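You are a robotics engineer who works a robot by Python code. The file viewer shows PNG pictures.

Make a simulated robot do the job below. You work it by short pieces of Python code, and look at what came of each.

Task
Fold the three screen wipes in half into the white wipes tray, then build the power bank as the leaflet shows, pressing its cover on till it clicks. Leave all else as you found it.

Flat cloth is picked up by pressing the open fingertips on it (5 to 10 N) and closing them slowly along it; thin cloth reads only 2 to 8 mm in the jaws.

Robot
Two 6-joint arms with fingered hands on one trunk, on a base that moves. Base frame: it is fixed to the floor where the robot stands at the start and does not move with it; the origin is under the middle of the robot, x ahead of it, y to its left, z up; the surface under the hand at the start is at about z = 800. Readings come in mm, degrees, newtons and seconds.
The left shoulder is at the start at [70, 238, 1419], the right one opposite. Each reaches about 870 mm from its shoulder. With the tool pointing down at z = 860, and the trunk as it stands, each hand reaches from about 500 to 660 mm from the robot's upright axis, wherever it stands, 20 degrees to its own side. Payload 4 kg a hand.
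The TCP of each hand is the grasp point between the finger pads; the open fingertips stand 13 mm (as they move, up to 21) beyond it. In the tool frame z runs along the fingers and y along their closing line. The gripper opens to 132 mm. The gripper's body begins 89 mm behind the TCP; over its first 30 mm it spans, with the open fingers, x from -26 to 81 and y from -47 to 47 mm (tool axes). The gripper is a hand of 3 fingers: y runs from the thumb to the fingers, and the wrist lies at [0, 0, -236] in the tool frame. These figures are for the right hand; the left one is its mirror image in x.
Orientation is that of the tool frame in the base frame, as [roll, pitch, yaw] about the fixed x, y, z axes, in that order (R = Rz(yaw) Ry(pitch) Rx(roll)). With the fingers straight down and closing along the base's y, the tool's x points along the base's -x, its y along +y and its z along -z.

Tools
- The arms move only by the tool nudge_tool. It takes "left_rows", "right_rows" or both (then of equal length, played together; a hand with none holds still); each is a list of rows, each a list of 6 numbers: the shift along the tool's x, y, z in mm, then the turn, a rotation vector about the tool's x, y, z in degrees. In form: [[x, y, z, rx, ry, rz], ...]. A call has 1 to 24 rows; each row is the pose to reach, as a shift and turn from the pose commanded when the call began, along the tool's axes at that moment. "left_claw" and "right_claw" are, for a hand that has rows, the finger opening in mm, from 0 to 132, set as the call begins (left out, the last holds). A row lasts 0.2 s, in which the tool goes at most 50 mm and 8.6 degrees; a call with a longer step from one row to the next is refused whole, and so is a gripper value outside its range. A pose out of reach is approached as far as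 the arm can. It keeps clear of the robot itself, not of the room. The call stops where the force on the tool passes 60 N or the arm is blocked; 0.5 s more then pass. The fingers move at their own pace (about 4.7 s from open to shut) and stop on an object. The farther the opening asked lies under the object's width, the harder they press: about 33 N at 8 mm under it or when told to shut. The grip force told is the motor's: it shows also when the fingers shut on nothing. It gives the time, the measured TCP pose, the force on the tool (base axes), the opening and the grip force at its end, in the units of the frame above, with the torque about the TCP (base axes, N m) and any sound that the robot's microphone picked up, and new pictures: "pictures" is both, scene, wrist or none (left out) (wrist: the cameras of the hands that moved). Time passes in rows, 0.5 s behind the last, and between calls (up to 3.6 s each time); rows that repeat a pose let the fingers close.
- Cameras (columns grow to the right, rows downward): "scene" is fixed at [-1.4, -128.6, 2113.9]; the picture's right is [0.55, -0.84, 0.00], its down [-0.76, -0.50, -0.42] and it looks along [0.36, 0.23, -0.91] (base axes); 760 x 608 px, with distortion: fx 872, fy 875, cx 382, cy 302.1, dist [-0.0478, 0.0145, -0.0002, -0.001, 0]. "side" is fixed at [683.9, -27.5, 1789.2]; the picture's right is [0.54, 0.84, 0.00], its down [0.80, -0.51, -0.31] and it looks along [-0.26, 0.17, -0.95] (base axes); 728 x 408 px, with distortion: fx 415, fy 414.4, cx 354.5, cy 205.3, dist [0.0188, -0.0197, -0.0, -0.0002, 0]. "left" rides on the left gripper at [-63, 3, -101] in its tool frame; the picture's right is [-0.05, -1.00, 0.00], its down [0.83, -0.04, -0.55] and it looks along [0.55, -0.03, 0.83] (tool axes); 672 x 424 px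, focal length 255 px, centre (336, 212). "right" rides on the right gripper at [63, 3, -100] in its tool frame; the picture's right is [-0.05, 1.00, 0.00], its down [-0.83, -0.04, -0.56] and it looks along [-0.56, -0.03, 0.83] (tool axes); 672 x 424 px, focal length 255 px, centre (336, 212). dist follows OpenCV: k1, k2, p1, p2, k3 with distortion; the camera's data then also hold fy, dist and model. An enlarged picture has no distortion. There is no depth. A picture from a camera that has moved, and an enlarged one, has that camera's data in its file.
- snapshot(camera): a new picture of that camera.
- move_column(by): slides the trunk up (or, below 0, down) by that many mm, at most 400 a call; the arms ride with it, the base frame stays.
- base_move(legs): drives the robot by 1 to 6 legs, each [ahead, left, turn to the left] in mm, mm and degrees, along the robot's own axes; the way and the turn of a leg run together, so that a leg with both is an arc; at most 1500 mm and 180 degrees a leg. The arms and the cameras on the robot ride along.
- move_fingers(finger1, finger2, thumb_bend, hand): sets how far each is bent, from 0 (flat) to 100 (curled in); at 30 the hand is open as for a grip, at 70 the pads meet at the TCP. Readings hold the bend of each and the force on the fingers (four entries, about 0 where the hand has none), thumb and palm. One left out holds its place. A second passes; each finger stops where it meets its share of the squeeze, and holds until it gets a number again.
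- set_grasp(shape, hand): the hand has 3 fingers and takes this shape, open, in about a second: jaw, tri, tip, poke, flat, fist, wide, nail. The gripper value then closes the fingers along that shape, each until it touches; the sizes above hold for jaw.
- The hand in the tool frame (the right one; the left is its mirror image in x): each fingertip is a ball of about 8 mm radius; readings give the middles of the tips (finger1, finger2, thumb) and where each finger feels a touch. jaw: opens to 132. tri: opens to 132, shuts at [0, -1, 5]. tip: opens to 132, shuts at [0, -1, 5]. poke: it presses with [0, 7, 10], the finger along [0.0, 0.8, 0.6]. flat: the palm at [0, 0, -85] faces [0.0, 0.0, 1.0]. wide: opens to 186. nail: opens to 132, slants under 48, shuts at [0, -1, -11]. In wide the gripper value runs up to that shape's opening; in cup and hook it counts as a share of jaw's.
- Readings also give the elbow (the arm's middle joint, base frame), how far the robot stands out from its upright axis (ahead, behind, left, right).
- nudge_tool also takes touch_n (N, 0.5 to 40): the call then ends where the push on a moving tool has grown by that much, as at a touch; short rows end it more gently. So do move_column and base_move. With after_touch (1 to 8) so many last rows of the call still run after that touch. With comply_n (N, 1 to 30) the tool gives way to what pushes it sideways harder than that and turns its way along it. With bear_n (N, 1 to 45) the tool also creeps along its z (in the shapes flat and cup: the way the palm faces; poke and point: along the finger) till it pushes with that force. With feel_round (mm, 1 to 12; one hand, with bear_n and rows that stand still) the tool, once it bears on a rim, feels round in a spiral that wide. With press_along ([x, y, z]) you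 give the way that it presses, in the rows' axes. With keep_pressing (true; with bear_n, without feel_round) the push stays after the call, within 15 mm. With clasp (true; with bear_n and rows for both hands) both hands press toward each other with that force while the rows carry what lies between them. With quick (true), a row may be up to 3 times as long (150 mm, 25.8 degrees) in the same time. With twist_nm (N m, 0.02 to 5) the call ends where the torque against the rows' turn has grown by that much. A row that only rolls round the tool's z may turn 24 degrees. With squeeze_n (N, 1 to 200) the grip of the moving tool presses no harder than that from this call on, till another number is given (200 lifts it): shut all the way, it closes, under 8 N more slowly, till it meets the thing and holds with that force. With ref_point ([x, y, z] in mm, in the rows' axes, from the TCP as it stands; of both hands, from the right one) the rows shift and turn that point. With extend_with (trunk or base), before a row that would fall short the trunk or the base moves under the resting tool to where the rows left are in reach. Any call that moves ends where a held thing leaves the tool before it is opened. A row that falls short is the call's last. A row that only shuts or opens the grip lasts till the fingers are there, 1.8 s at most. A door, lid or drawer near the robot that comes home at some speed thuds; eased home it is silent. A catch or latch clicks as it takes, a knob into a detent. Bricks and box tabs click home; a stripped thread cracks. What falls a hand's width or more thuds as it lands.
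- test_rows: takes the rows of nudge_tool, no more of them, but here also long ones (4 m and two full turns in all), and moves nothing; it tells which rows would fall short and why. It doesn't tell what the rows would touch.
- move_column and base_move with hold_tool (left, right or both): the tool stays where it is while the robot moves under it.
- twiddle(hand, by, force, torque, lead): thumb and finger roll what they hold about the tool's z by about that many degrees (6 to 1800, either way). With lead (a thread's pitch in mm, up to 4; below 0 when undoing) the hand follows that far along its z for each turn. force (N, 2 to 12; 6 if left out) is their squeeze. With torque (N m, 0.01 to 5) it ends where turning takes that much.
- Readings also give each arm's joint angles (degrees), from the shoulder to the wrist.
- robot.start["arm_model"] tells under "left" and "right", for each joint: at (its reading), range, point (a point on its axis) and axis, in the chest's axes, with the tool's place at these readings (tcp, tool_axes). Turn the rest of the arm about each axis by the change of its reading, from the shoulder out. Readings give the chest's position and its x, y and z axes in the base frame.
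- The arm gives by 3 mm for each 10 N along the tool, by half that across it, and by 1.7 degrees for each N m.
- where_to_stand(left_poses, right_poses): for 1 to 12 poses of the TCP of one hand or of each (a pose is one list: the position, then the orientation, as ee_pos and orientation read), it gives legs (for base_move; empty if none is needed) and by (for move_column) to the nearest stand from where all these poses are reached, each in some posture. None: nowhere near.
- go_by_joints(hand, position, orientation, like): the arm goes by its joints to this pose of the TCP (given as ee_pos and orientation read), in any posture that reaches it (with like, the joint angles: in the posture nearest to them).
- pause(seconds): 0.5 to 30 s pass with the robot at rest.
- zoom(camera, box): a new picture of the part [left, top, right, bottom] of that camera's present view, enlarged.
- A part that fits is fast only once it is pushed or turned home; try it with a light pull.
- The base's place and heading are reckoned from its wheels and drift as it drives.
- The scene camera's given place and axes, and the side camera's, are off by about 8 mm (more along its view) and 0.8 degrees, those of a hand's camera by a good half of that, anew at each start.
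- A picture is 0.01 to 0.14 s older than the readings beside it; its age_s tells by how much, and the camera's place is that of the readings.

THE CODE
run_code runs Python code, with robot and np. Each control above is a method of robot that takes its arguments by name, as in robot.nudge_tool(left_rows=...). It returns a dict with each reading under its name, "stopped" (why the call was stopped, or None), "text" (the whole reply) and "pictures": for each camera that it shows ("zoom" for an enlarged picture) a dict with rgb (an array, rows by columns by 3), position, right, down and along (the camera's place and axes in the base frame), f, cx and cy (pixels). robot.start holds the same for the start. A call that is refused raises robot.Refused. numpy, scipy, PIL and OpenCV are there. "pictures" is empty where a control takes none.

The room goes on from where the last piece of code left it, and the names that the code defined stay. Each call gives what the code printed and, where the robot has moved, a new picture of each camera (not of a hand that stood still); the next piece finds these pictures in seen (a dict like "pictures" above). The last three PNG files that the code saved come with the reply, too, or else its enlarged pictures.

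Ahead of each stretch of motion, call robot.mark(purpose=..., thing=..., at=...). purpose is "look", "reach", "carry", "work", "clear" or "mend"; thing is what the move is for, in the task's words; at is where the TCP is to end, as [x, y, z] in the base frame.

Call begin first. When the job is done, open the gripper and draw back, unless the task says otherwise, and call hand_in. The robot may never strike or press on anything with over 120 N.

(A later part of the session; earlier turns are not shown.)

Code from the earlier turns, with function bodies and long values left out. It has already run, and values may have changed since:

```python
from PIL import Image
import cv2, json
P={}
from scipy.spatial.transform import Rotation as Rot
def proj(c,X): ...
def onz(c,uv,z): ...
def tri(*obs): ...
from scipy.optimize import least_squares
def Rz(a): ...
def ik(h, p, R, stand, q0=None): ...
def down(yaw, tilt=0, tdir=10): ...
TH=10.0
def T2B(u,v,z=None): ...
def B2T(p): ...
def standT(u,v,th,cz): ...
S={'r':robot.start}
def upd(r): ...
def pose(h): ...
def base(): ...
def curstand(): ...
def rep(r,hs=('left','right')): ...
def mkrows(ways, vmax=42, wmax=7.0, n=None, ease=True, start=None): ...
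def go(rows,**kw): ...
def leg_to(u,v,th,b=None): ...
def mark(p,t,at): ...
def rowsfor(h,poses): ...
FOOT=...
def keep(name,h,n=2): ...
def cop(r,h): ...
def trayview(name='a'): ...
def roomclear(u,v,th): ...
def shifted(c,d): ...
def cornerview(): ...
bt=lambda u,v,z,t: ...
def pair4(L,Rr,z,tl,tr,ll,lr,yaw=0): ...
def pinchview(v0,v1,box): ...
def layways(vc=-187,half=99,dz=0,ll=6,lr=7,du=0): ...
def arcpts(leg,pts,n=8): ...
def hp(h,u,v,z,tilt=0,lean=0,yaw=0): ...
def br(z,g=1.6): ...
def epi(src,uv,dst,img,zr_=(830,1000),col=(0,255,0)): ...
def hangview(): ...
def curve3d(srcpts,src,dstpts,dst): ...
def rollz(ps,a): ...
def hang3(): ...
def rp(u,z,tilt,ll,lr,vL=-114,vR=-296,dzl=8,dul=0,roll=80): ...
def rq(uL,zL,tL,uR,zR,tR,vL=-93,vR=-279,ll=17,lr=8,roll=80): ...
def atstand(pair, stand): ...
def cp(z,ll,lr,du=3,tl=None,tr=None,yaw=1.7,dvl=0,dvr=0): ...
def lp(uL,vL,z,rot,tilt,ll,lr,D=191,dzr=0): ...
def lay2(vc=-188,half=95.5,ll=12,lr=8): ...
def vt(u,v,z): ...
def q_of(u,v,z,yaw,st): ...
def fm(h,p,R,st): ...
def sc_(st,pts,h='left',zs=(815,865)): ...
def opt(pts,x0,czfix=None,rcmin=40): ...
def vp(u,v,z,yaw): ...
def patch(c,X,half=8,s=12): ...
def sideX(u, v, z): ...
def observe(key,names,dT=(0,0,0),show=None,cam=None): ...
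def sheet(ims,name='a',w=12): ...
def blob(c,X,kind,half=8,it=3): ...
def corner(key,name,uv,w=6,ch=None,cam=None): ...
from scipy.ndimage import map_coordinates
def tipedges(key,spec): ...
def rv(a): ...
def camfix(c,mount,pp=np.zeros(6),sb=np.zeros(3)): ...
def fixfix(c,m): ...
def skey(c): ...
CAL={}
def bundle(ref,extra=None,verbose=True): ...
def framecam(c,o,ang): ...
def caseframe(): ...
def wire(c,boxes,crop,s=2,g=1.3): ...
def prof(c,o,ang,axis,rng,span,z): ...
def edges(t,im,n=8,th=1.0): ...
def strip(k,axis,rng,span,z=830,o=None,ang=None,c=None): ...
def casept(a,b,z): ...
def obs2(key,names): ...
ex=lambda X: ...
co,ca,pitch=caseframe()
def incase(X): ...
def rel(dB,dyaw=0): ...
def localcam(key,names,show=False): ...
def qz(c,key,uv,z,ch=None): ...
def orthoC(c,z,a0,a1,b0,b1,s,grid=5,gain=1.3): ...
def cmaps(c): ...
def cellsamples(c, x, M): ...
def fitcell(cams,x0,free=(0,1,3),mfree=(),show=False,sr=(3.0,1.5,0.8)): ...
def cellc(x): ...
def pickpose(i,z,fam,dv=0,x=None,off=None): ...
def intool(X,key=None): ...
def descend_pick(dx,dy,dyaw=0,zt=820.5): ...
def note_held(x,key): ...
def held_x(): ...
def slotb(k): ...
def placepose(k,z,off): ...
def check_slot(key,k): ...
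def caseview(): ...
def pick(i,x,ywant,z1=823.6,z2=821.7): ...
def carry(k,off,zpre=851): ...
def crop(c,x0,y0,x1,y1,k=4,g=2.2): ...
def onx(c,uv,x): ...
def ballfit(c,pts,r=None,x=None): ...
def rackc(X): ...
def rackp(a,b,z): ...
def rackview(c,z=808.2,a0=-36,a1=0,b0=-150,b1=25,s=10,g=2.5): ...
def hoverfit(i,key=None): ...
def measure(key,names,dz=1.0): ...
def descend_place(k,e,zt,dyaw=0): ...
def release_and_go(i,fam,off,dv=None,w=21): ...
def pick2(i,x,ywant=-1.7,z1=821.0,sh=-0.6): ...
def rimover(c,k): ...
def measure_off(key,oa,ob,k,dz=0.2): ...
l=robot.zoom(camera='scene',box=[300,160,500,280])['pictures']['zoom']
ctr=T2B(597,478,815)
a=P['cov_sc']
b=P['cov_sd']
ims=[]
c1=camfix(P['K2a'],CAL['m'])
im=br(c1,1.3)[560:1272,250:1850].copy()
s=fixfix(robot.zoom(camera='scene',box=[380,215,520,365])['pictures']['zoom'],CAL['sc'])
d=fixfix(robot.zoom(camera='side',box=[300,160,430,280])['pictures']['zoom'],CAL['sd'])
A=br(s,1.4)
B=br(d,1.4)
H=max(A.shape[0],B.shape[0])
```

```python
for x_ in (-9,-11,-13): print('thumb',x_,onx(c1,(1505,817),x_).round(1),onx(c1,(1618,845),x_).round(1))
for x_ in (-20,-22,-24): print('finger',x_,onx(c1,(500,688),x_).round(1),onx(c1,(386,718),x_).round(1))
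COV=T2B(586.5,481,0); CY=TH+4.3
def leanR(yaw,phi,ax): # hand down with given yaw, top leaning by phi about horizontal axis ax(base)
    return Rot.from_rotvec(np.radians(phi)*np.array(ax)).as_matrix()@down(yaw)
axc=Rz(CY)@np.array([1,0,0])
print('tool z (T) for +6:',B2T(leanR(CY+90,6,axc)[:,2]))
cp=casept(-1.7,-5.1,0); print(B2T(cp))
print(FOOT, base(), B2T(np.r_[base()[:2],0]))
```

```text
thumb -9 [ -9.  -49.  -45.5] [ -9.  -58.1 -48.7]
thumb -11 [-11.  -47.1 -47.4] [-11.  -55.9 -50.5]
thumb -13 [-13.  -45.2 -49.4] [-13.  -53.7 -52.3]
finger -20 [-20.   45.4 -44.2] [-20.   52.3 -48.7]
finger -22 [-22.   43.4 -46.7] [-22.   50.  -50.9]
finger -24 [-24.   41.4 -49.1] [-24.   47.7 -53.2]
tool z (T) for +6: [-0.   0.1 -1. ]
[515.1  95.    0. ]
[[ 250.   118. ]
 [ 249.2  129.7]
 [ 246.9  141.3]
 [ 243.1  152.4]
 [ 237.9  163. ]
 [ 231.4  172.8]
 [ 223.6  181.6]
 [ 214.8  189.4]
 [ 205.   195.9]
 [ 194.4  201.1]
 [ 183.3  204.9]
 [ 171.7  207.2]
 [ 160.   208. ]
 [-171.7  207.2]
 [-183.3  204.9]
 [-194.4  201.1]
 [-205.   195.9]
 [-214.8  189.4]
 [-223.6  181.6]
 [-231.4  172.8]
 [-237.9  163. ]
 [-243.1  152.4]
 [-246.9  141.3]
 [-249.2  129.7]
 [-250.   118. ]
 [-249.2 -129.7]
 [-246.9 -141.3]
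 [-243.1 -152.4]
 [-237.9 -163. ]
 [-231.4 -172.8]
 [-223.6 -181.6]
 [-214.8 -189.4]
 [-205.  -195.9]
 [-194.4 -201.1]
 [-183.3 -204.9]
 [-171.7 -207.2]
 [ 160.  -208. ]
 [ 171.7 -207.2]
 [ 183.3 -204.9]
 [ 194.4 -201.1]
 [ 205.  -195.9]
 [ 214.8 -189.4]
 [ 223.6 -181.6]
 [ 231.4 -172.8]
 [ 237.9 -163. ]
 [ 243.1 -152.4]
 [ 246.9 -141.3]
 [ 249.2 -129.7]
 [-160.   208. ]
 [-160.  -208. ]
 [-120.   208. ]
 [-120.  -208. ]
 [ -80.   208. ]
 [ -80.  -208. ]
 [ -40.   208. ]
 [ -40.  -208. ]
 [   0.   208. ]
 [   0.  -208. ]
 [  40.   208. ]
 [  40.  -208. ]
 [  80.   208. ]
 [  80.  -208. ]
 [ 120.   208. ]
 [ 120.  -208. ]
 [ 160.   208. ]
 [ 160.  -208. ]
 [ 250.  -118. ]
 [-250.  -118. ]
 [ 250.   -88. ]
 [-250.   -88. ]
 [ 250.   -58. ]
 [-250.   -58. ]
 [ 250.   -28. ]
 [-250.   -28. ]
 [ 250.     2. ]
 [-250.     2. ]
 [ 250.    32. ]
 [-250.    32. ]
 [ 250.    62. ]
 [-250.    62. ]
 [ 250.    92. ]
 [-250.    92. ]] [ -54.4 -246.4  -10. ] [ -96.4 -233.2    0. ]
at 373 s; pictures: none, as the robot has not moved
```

```python
PHI=5.0
Rpick=leanR(CY+90,PHI,axc); Rplace=Rz(ca-90-CY)@Rpick
pk=lambda z:COV+[0,0,z]; pl=lambda z:cp+[0,0,z]
mid=(T2B(480,380,880),Rz(-25)@Rpick)
res=[]
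for u in range(-140,-30,15):
  for v in range(-50,260,15):
    for th in range(-45,1,5):
        rc=roomclear(u,v,th)
        if rc<25: continue
        st=standT(u,v,th,1299.5)
        m=min(fm('left',pk(818),Rpick,st),fm('left',pk(870),Rpick,st),fm('left',pl(835),Rplace,st),fm('left',pl(880),Rplace,st),fm('left',*mid,st))
        if m>1.5: res.append((np.hypot(u+96.4,v+233.2)+3*abs(th+20),u,v,th,round(m,1),round(rc)))
res.sort()
def elb(p,R,st):
    q,e,pts=ik('left',p,R,st); return q.round(),round(e,1),[B2T(a).round().tolist() for a in (pts[0],pts[2],pts[4])]
for r_ in res[:6]+sorted(res,key=lambda t:-t[4])[:4]:
    st=standT(*r_[1:4],1299.5); print(r_,elb(pk(818),Rpick,st),elb(pl(838),Rplace,st)[0])
```

```text
(np.float64(247.86949134654802), -50, -5, -15, np.float64(1.7), 98) (array([ 36.,  40.,  39.,  27., -82.,  80.]), 0.0, [[60.0, 140.0, 1300.0], [293.0, 363.0, 1118.0], [588.0, 460.0, 1054.0]]) [  17.   -0.   91.   -2. -104.   18.]
(np.float64(258.7203123065524), -80, 25, -20, np.float64(1.6), 143) (array([ 35.,  42.,  36.,  29., -81.,  82.]), 0.0, [[42.0, 160.0, 1300.0], [292.0, 374.0, 1124.0], [588.0, 460.0, 1054.0]]) [  20.    3.   87.    1. -102.   23.]
(np.float64(262.58675247274437), -50, 10, -15, np.float64(1.9), 109) (array([ 34.,  39.,  43.,  27., -84.,  82.]), 0.0, [[60.0, 155.0, 1300.0], [288.0, 376.0, 1110.0], [588.0, 460.0, 1054.0]]) [  18.   -3.   90.   -4. -103.   18.]
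(np.float64(273.6917974656895), -80, 40, -20, np.float64(2.5), 154) (array([ 33.,  42.,  40.,  29., -83.,  84.]), 0.0, [[42.0, 175.0, 1300.0], [286.0, 387.0, 1116.0], [588.0, 460.0, 1054.0]]) [  21.    1.   86.   -1. -102.   23.]
(np.float64(274.9985454506987), -65, 40, -20, np.float64(1.9), 143) (array([ 27.,  43.,  48.,  33., -84.,  87.]), 0.0, [[57.0, 175.0, 1300.0], [281.0, 402.0, 1106.0], [588.0, 460.0, 1054.0]]) [  18.    0.   90.   -2. -103.   23.]
(np.float64(275.10228757163975), -65, 25, -15, np.float64(1.9), 130) (array([ 38.,  37.,  38.,  23., -82.,  82.]), 0.0, [[45.0, 170.0, 1300.0], [290.0, 375.0, 1117.0], [588.0, 460.0, 1054.0]]) [  21.   -4.   85.   -6. -102.   19.]
(np.float64(454.1652979676673), -125, 190, -30, np.float64(5.6), 81) (array([ 26.,  41.,  53.,  31., -88., 101.]), 0.0, [[19.0, 302.0, 1300.0], [275.0, 478.0, 1096.0], [588.0, 460.0, 1054.0]]) [ 33.  -2.  67.  -4. -96.  34.]
(np.float64(439.20068426140244), -125, 175, -30, np.float64(5.1), 96) (array([ 26.,  42.,  51.,  33., -87., 100.]), 0.0, [[19.0, 287.0, 1300.0], [275.0, 470.0, 1100.0], [588.0, 460.0, 1054.0]]) [ 31.   0.  70.  -3. -97.  33.]
(np.float64(515.2256904934055), -140, 235, -35, np.float64(5.0), 51) (array([ 23.,  43.,  54.,  35., -87., 106.]), 0.0, [[13.0, 334.0, 1300.0], [277.0, 504.0, 1098.0], [588.0, 460.0, 1053.0]]) [ 37.   1.  61.  -2. -94.  38.]
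(np.float64(529.045659003363), -125, 250, -35, np.float64(5.0), 36) (array([ 19.,  43.,  61.,  36., -89., 110.]), 0.0, [[28.0, 349.0, 1300.0], [280.0, 527.0, 1090.0], [588.0, 460.0, 1053.0]]) [ 36.  -1.  62.  -4. -94.  39.]
at 373 s; pictures: none, as the robot has not moved
```

```python
for u,v,th in [(-88,65,-20),(-90,80,-21),(-95,90,-22),(-85,55,-20)]:
    st=standT(u,v,th,1299.5)
    print(u,v,th,round(roomclear(u,v,th)),[round(fm('left',p_,R_,st),1) for p_,R_ in [(pk(818),Rpick),(pk(870),Rpick),mid,(pl(835),Rplace),(pl(880),Rplace)]])
p,R=pose('left'); mark('clear','power bank cell',p+[0,0,40])
r=go({'left':[[0]*6,[0]*6]},left_claw=21)
r=go({'left':[rel([0,0,12]),rel([0,0,30]),rel([0,0,40])]},left_claw=26)
c=keep('V1','left',3); Image.fromarray(br(c,1.3)[200:850,0:1500]).save('a.png'); caseview()
```

```text
-88 65 -20 177 [np.float64(2.8), np.float64(6.0), np.float64(4.8), np.float64(6.9), np.float64(3.2)]
-90 80 -21 169 [np.float64(3.7), np.float64(6.2), np.float64(4.9), np.float64(7.0), np.float64(3.4)]
-95 90 -22 161 [np.float64(3.8), np.float64(6.1), np.float64(4.9), np.float64(7.2), np.float64(3.5)]
-85 55 -20 168 [np.float64(2.7), np.float64(5.8), np.float64(4.1), np.float64(6.6), np.float64(2.9)]
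t 373.9 stopped None base [-54.4, -246.4, -10.0] chest z 1299.5
  left pos [507.9, 112.2, 836.7] T [519.7  22.3 836.7] ori [-179.9, -0.1, -166.8] F [0.0, -0.1, 0.1] w 21.4 g 0.0 ff [0.1, 0.0, 0.0, 0.1, 0.0, 0.0] q [16.3, 32.2, 0.0, 82.1, 31.4, -99.5, 108.8]
  | left joints allow a turn about the tool's z of: [280.0, -60.0]
t 374.9 stopped None base [-54.4, -246.4, -10.0] chest z 1299.5
  left pos [508.2, 111.9, 877.2] T [519.9  22.  877.2] ori [-179.9, -0.1, -166.8] F [0.1, -0.2, 0.3] w 27.4 g 0.0 ff [0.0, 0.0, 0.0, 0.1, 0.0, 0.0] q [17.5, 34.8, 0.0, 86.9, 34.3, -104.9, 111.3]
  | left joints allow a turn about the tool's z of: [280.0, -60.0]
at 375 s; pictures: scene, left, side, a.png, c.png
```

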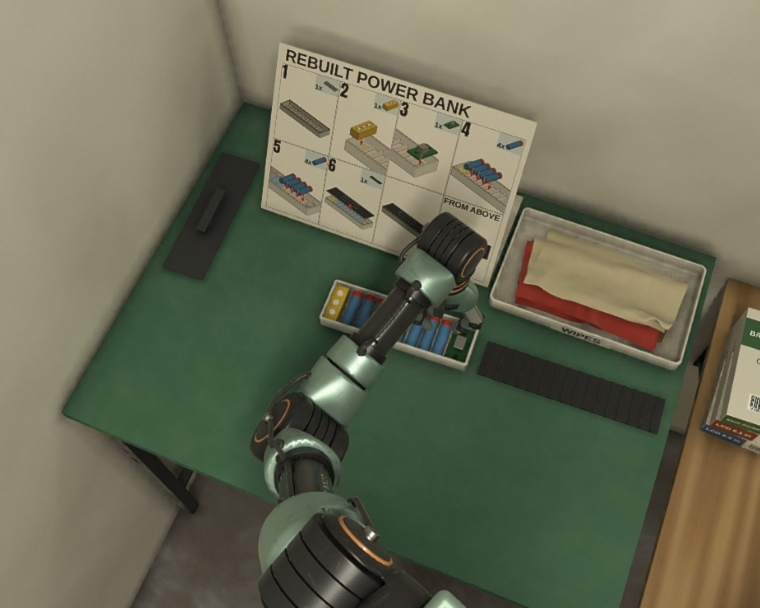

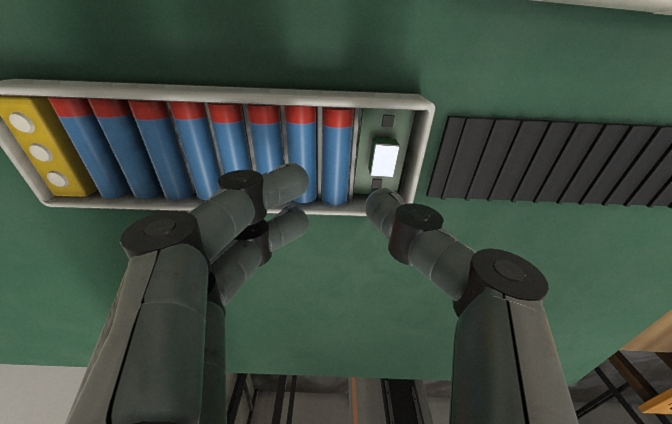

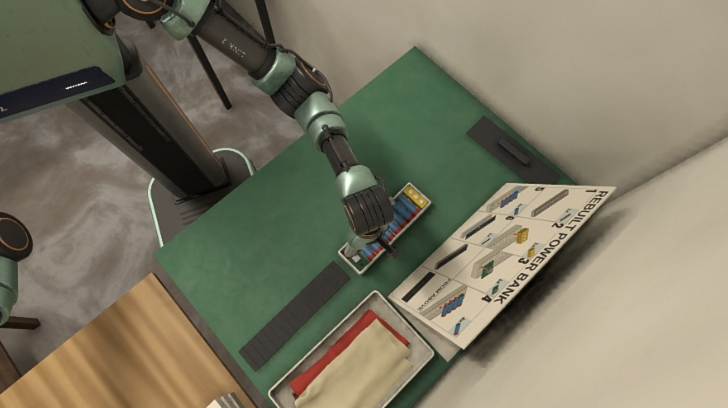

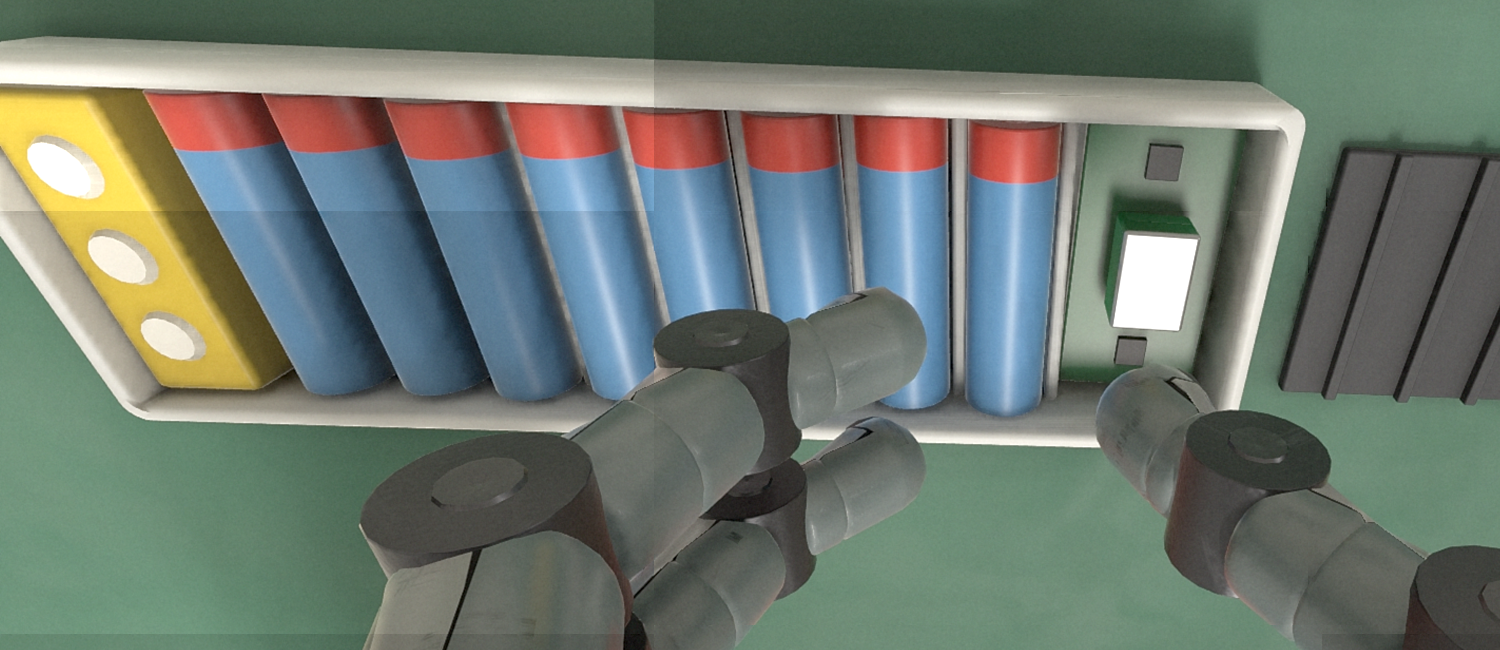

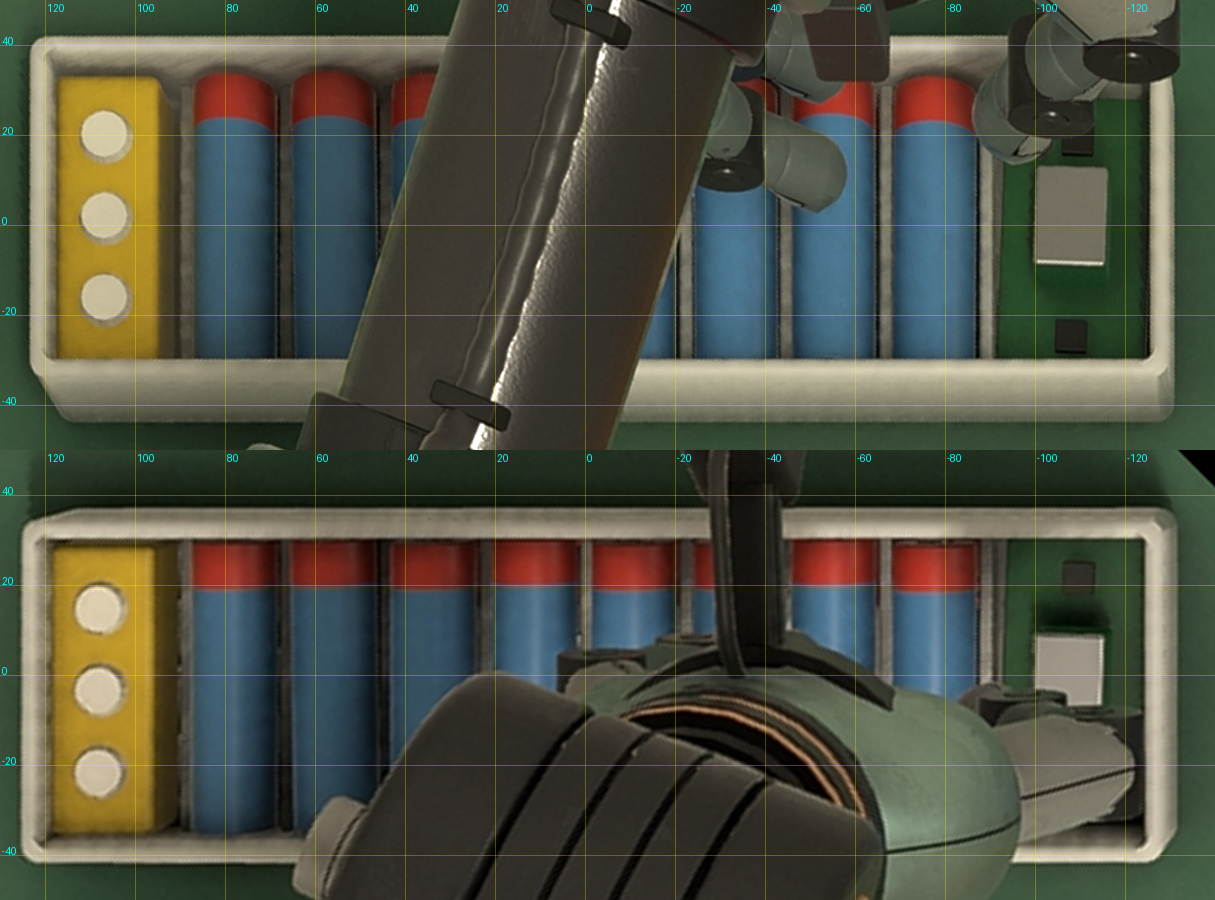

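```python
leg=leg_to(-90,80,-21); print(leg)
pL,RL=pose('left'); pR,RR=pose('right')
ap=arcpts(leg,[pL,pL+RL@np.array([-90,0,-100]),pR,np.array(S['r']['left_elbow'])],4)
for q in ap: print(q)
if min(q[1] for q in ap)>20:
    mark('reach','power bank cover',T2B(ap[-1][0][0][0],ap[-1][0][0][1],pL[2]))
    r=upd(robot.base_move(legs=[leg])); rep(r,['left','right'])
    c=keep('V2','left',3); stT=curstand(); print(stT)
```

```text
[-103.73217064730922, 295.60648457629, -1.0]
([array([520.,  22.]), array([610.,  27.]), array([ 518., -585.]), array([216., 102.])], 56)
([array([522.,  98.]), array([612., 102.]), array([ 518., -509.]), array([219., 179.])], 80)
([array([525., 173.]), array([615., 178.]), array([ 518., -433.]), array([221., 256.])], 107)
([array([527., 249.]), array([618., 253.]), array([ 518., -358.]), array([225., 333.])], 139)
([array([531., 324.]), array([621., 328.]), array([ 518., -282.]), array([228., 410.])], 169)
t 377.6 stopped None base [-103.8, 61.0, -11.2] chest z 1299.5
  left pos [462.2, 405.8, 876.8] T [525.6 319.4 876.8] ori [-179.9, -0.2, -168.0] F [0.0, 0.0, 0.0] w 27.4 g 0.1 ff [0.0, 0.0, 0.0, 0.0, 0.0, 0.0] q [17.5, 34.8, 0.0, 86.9, 34.4, -104.9, 111.2]
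  right pos [552.7, -193.9, 1002.3] T [ 510.6 -286.9 1002.3] ori [150.5, -10.5, 87.8] F [-0.2, 1.0, 0.1] w 31.4 g 0.1 ff [0.0, 0.0, 0.0, 0.0, 0.0, 0.0] q [39.5, -8.3, 0.0, 80.5, 5.3, -91.2, -1.0]
(np.float64(-103.8), np.float64(61.0), np.float64(-11.2), 1299.5)
at 378 s; pictures: scene, right, left, side, 1529_zoom.png, 1530_zoom.png, 1531_zoom.png
```

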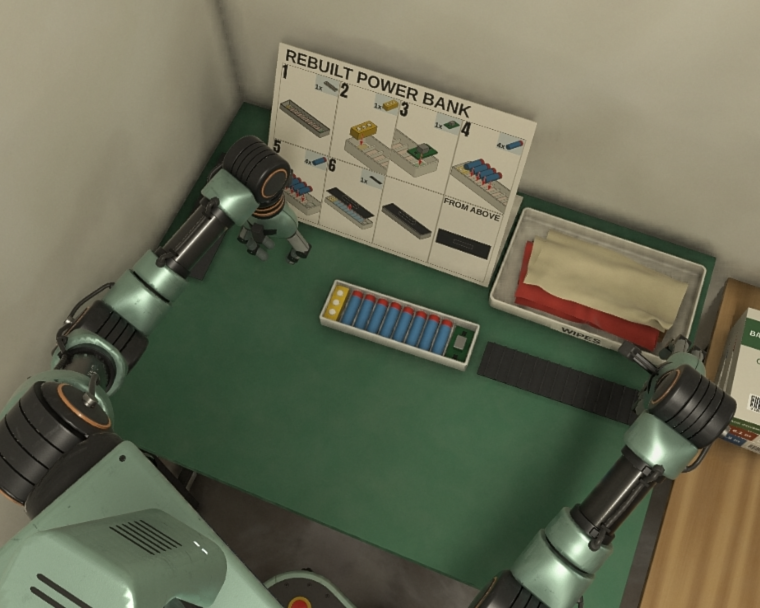

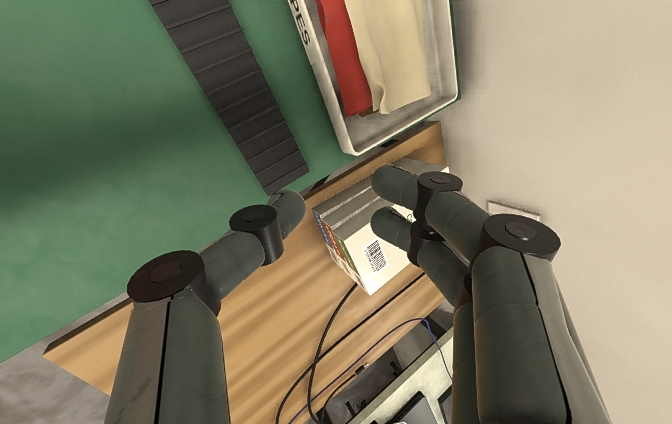

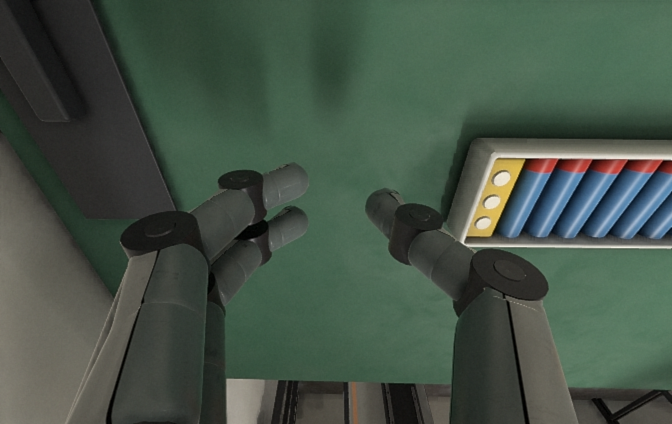

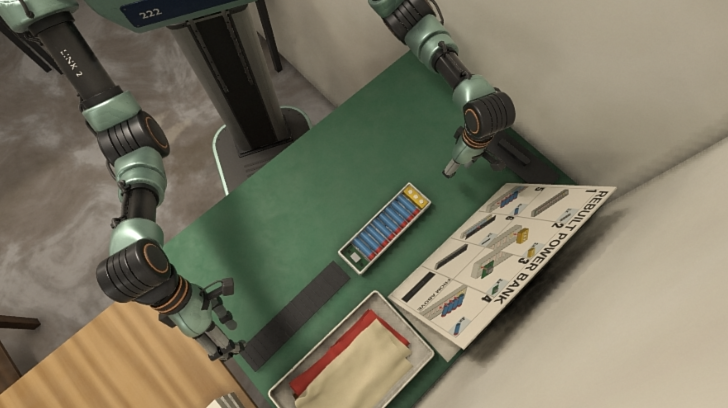

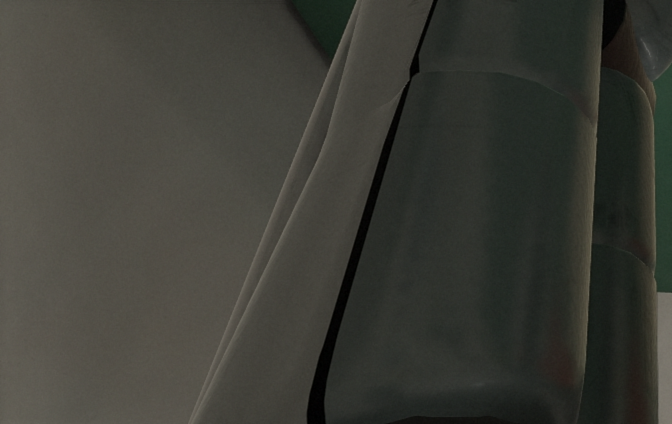

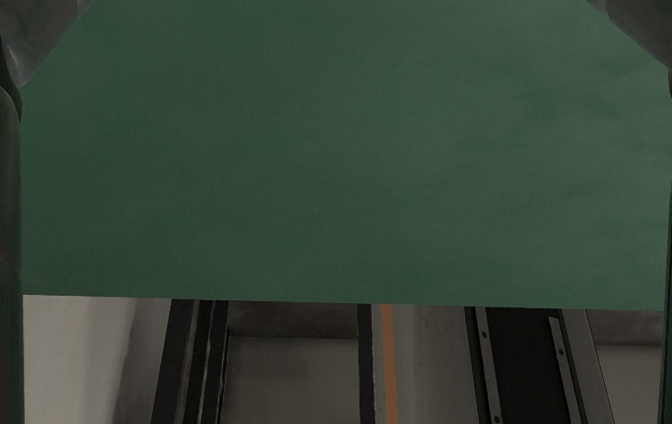

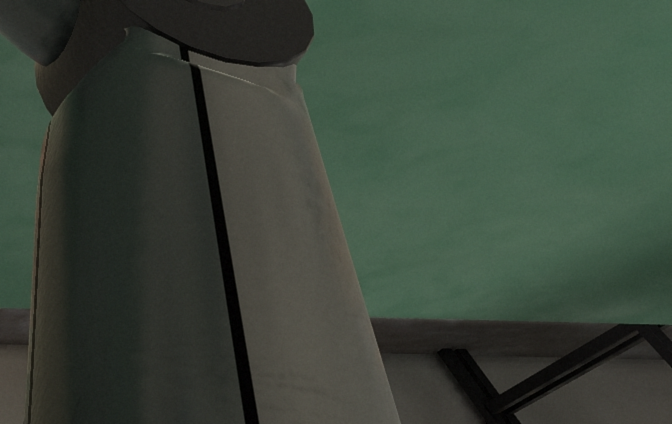

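```python
cV2=camfix(P['V2'],CAL['m']); cV1=shifted(camfix(P['V1'],CAL['m']),-(Rz(ca)@np.array([0.8,-1.8,0])))
Image.fromarray(np.vstack([orthoC(cV1,829,-50,50,-40,135,7,10,1.4),orthoC(cV2,829,-50,50,-40,135,7,10,1.4)])).save('a.png')
Image.fromarray(br({'rgb':cV2['rgb'][0:900,0:800]},2.2)).resize((1600,1800)).save('b.png')
```

```text
at 378 s; pictures: a.png, b.png
```

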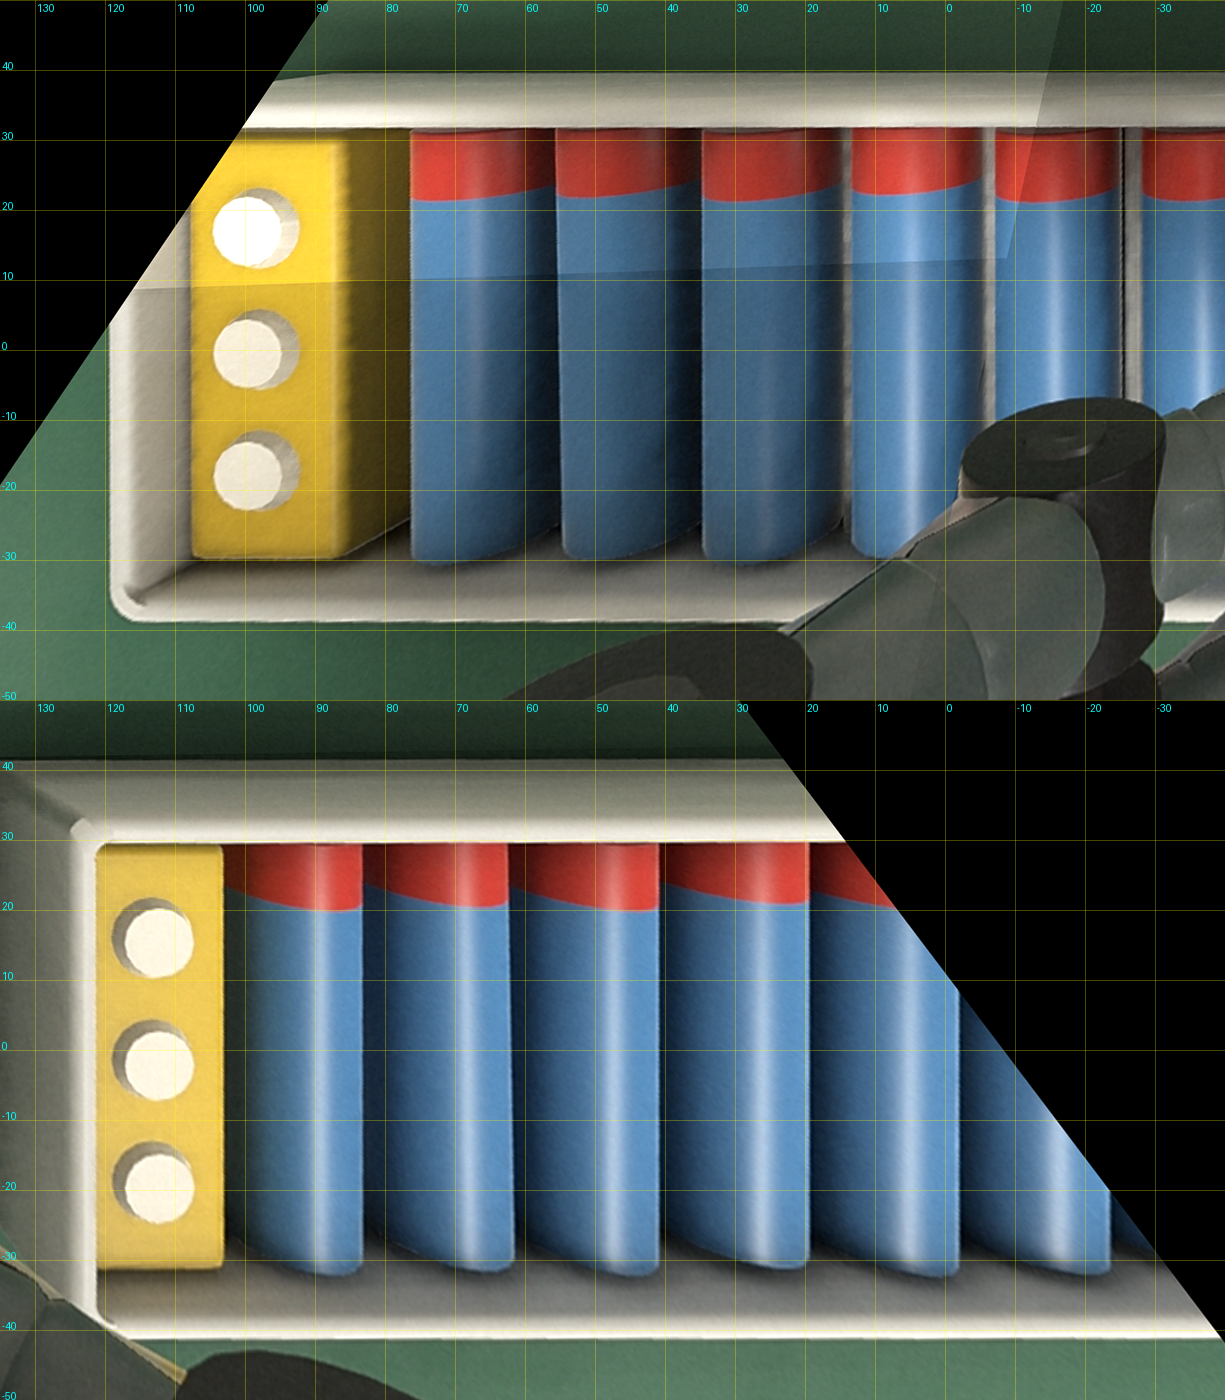

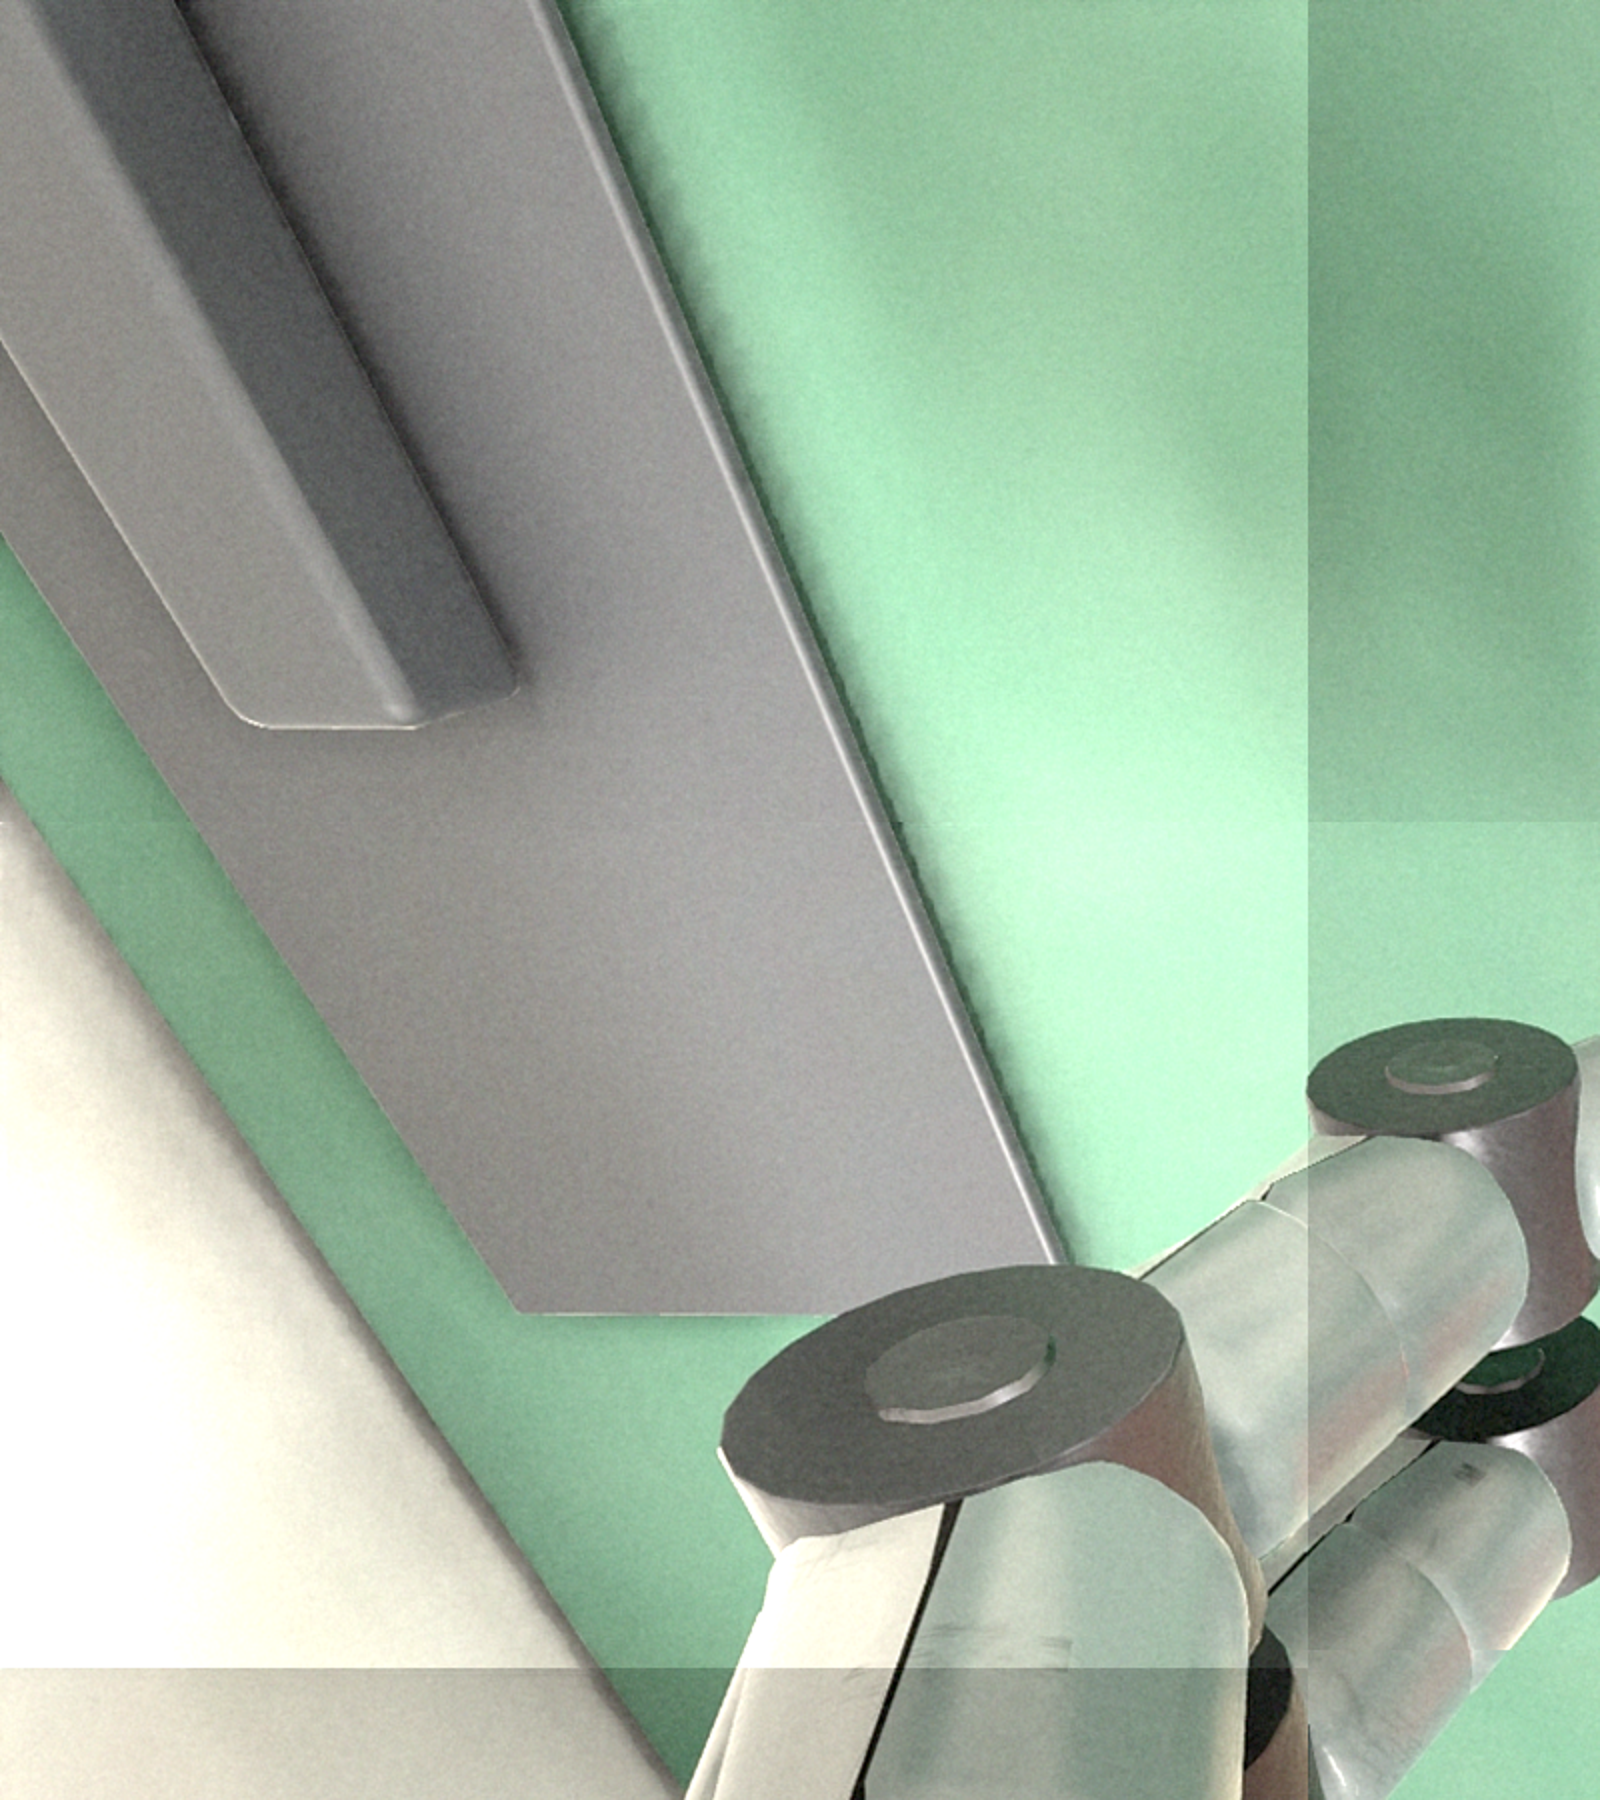

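```python
CV=dict(L=250.5,W=75.0,hl=88.0,hw=18.0,hh=16.0)
def covpt(x,a,b,dz=0):
    R=Rz(x[3])@Rot.from_euler('xy',x[4:6],degrees=True).as_matrix() if len(x)>4 else Rz(x[3])
    return np.array(x[:3])+np.stack(np.broadcast_arrays(a,b,dz),-1)@R.T
def covsamples(c,x,M):
    L,W=M['L']/2,M['W']/2; out=[]
    for ty,(A,B,dA,dB) in enumerate([(np.linspace(-L+6,L-6,60),np.full(60,W),0,1),(np.linspace(-L+6,L-6,60),np.full(60,-W),0,-1),(np.full(20,L),np.linspace(-W+4,W-4,20),1,0),(np.full(20,-L),np.linspace(-W+4,W-4,20),-1,0)]):
        X=covpt(x,A,B); u=proj(c,X); tv=proj(c,covpt(x,A+abs(dB),B+abs(dA)))-u; ov=proj(c,covpt(x,A+dA,B+dB))-u
        n=np.c_[-tv[:,1],tv[:,0]]; n/=np.linalg.norm(n,axis=1)[:,None]+1e-9; sc=(n*ov).sum(1); n*=np.sign(sc)[:,None]
        out.append((u,n,np.abs(sc),np.full(len(u),ty)))
    return [np.concatenate(z) for z in zip(*out)]
def greenness(c):
    f=cv2.GaussianBlur(c['rgb'].astype(np.float32),(0,0),0.8); return (f[...,1]-(f[...,0]+f[...,2])/2),f.mean(2)
def covedges(c,x,M,rng):
    g,lum=greenness(c); u,n,sc,ty=covsamples(c,x,M); H,Wd=g.shape; q=u.copy(); ok=np.zeros(len(u),bool)
    for i in range(len(u)):
        if sc[i]<0.5: continue
        s=np.arange(-rng*sc[i]-4,rng*sc[i]+4.01,0.25); p=u[i]+s[:,None]*n[i]
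        if p.min()<1 or p[:,0].max()>Wd-2 or p[:,1].max()>H-2: continue
        m=map_coordinates(g/(lum+15),[p[:,1],p[:,0]],order=1); lo,hi=np.median(m[:12]),np.median(m[-12:])
        if not(lo<0.02 and hi>0.12): continue
        j=np.argmax(np.gradient(cv2.GaussianBlur(m[None],(0,0),3)[0])); q[i]=p[j]; ok[i]=2<j<len(m)-3
    return q,ok
def fitcov(cams,x0,free=(0,1,3),mfree=(),sr=(6,2.5,1.2)):
    x=np.array(x0,float); M=dict(CV)
    for rng in sr:
        obs=[covedges(c,x,M,rng) for c in cams]
        def f(p):
            xx=x.copy(); xx[list(free)]=p[:len(free)]; MM=dict(M); MM.update(zip(mfree,p[len(free):])); out=[]
            for c,(q,ok) in zip(cams,obs):
                u,n,sc,ty=covsamples(c,xx,MM); out.append((((u-q)*n).sum(1)/np.maximum(sc,1e-3))[ok])
            return np.concatenate(out+[0.01*(p-p0)])
        p0=np.r_[x[list(free)],[M[k] for k in mfree]]
        s=least_squares(f,p0,loss='cauchy',f_scale=0.3,x_scale=1.0); x[list(free)]=s.x[:len(free)]; M.update(zip(mfree,s.x[len(free):]))
    info=[]
    for c,(q,ok) in zip(cams,obs):
        u,n,sc,ty=covsamples(c,x,M); e=((u-q)*n).sum(1)/np.maximum(sc,1e-3)
        info.append([(int((ok&(ty==t)).sum()),round(float(np.median(e[ok&(ty==t)])),2),round(float(np.std(e[ok&(ty==t)])),2)) if (ok&(ty==t)).any() else None for t in range(4)])
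    return x,M,info
def covdraw(c,x,M=None,g=2.0):
    M=M or CV; im=br(c,g).copy()
    def rect(l,w,dz,col):
        for A,B in [(np.linspace(-l,l,40),w),(np.linspace(-l,l,40),-w),(l,np.linspace(-w,w,12)),(-l,np.linspace(-w,w,12))]:
            for u in proj(c,covpt(x,A,B,dz)):
                if abs(u).max()<5000: cv2.circle(im,tuple(np.round(u).astype(int)),2,col,-1)
    rect(M['L']/2,M['W']/2,0,(255,0,255)); rect(M['hl']/2,M['hw']/2,M['hh'],(255,255,0)); rect(M['hl']/2,M['hw']/2,0,(0,255,255))
    return im
SLIP=Rz(ca)@np.array([-2.3,4.3,0])
x0=np.r_[(COV+SLIP)[:2],807.5,CY,0,0]
for mf in [(),('W',)]:
    xc,M,info=fitcov([cV2],x0,mfree=mf); print(B2T(xc[:3]),xc[3]-TH,M,info)
xf,Mf,info=fitcov([P['cov_sc'],P['cov_sd']],np.r_[COV[:2],807,CY,0,0],free=(0,1,2,3),mfree=('W','L')); print(B2T(xf[:3]),xf[3]-TH,Mf,info)
print('wall',[B2T(onz(cV2,u,802)).round(1).tolist() for u in [(0,390),(150,603),(342,899)]])
Image.fromarray(covdraw(cV2,xc,M)[0:900,0:800]).resize((1200,1350)).save('a.png')
```

```text
[583.2 484.2 807.5] 4.071632721588351 {'L': 250.5, 'W': 75.0, 'hl': 88.0, 'hw': 18.0, 'hh': 16.0} [[(15, -1.26, 0.07), (31, -0.04, 0.09), None, (9, 0.03, 0.12)]]
[583.1 484.9 807.5] 4.10609766676059 {'L': 250.5, 'W': np.float64(76.34205484395657), 'hl': 88.0, 'hw': 18.0, 'hh': 16.0} [[(16, -0.0, 0.04), (32, 0.0, 0.08), None, (10, -0.03, 0.07)]]
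[588.  467.2 828. ] 3.783887968323551 {'L': np.float64(245.09841576210817), 'W': np.float64(74.09057683416793), 'hl': 88.0, 'hw': 18.0, 'hh': 16.0} [[None, None, None, None], [(52, 0.03, 0.1), (43, 0.06, 0.12), (6, 0.04, 0.06), (19, 0.02, 0.09)]]
wall [[522.5, 543.6, 802.0], [467.0, 540.5, 802.0], [345.0, 539.5, 802.0]]
at 378 s; pictures: a.png
```

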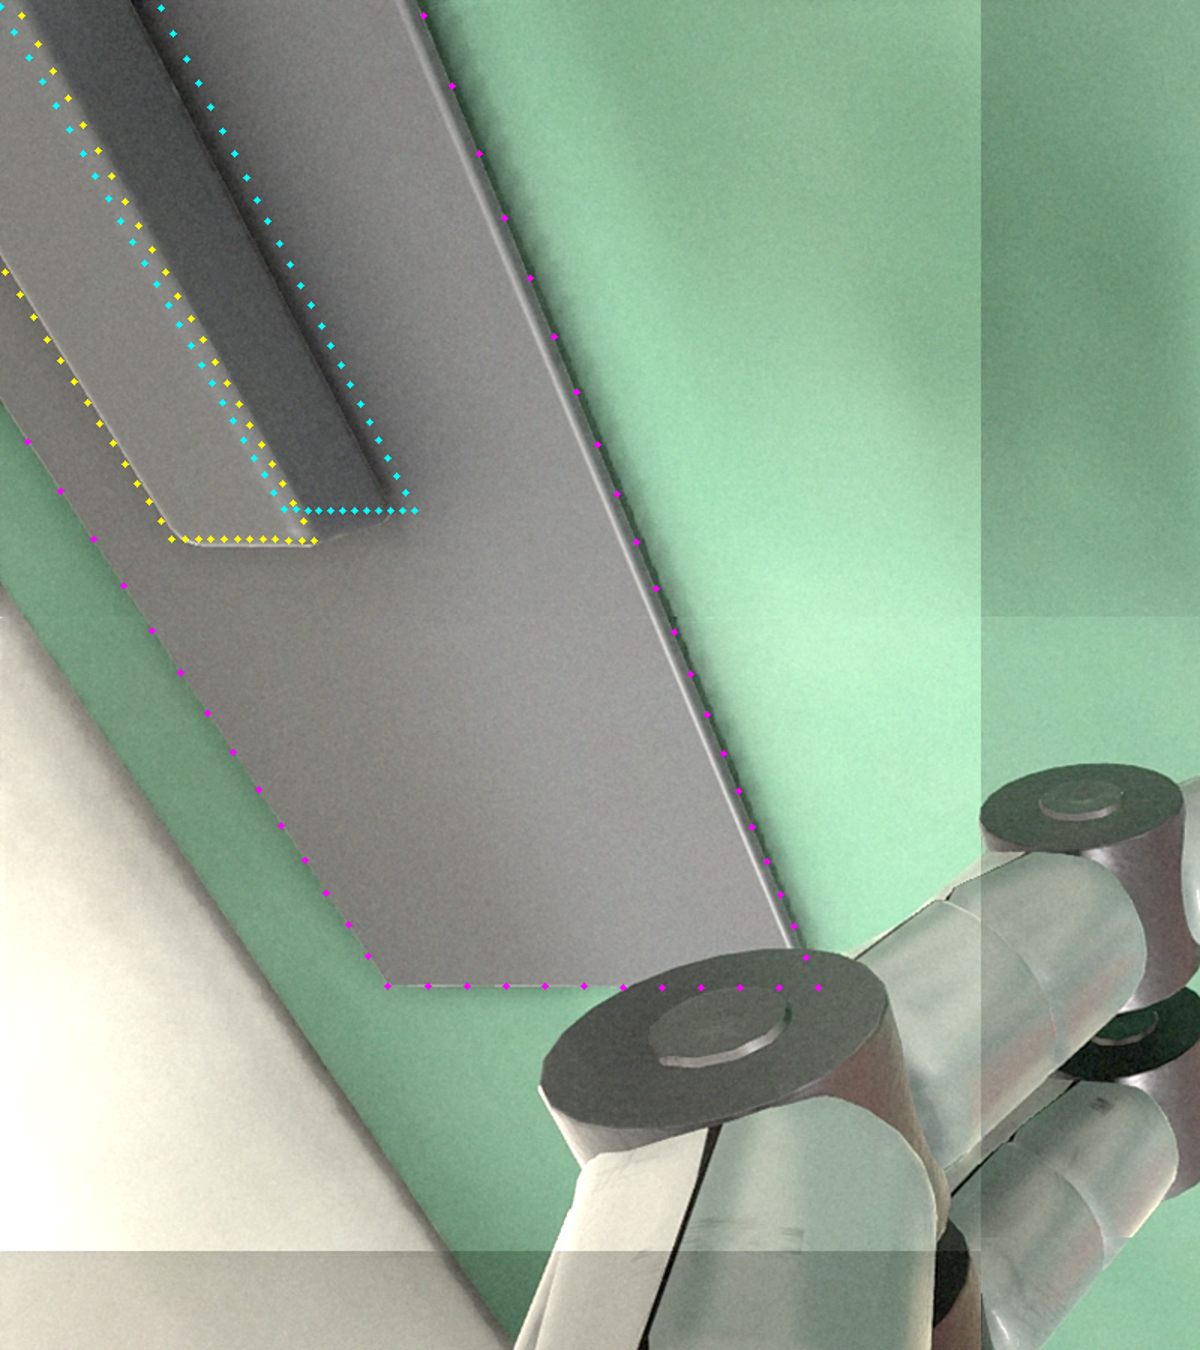

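```python
CY=TH+4.1; axc=Rz(CY)@np.array([1,0,0]); Rpick=leanR(CY+90,PHI,axc)
tg=(T2B(583.2,483.0,850),Rpick); p,R=pose('left')
rows,ab=mkrows({'left':[(T2B(572,440,868),Rpick),tg]},vmax=40)
t=robot.test_rows(left_rows=rows['left']+rowsfor('left',[(T2B(583.2,485,817),Rpick)])); print(len(rows['left']),t['text'][:80])
print([B2T(q).round().tolist() for q,_ in ab['left']])
if 'every row' in t['text']:
    mark('reach','power bank cover',T2B(583.2,485,822))
    r=go(rows); print(B2T(np.array(r['left_elbow'])),r['left_fingertips'])
    c=camfix(keep('V3','left',3),CAL['m']); 
    xc3,M,info=fitcov([c],xc,mfree=('W',)); print(B2T(xc3[:3]),xc3[3]-TH,M,info)
    Image.fromarray(covdraw(c,xc3,M)).resize((1680,1060)).save('a.png')
```

```text
6 every row is in reach
left fingertips at the last pose, as now bent (base frame)
[[534.0, 338.0, 877.0], [549.0, 373.0, 875.0], [562.0, 409.0, 872.0], [573.0, 444.0, 867.0], [580.0, 472.0, 856.0], [583.0, 483.0, 850.0]]
t 379.2 stopped None base [-103.8, 61.0, -11.2] chest z 1299.5
  left pos [490.8, 577.0, 850.3] T [583.5 483.  850.3] ori [175.0, 0.1, -166.1] F [0.2, -0.2, 0.3] w 27.4 g 0.1 ff [0.1, 0.1, 0.0, 0.0, 0.1, 0.0] q [29.1, 43.0, 0.0, 53.3, 31.6, -90.3, 90.9]
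  | left joints allow a turn about the tool's z of: [260.0, -80.0]
[ 266.4  428.2 1110. ] [[-12.0, 20.7, 5.2], [11.1, 21.3, 4.8], [0.5, -22.1, 4.0]]
[582.3 485.7 807.5] 4.004378505296744 {'L': 250.5, 'W': np.float64(74.85884880037821), 'hl': 88.0, 'hw': 18.0, 'hh': 16.0} [[(31, -0.0, 0.12), (39, -0.0, 0.06), None, (20, -0.0, 0.12)]]
at 379 s; pictures: scene, left, side, a.png
```

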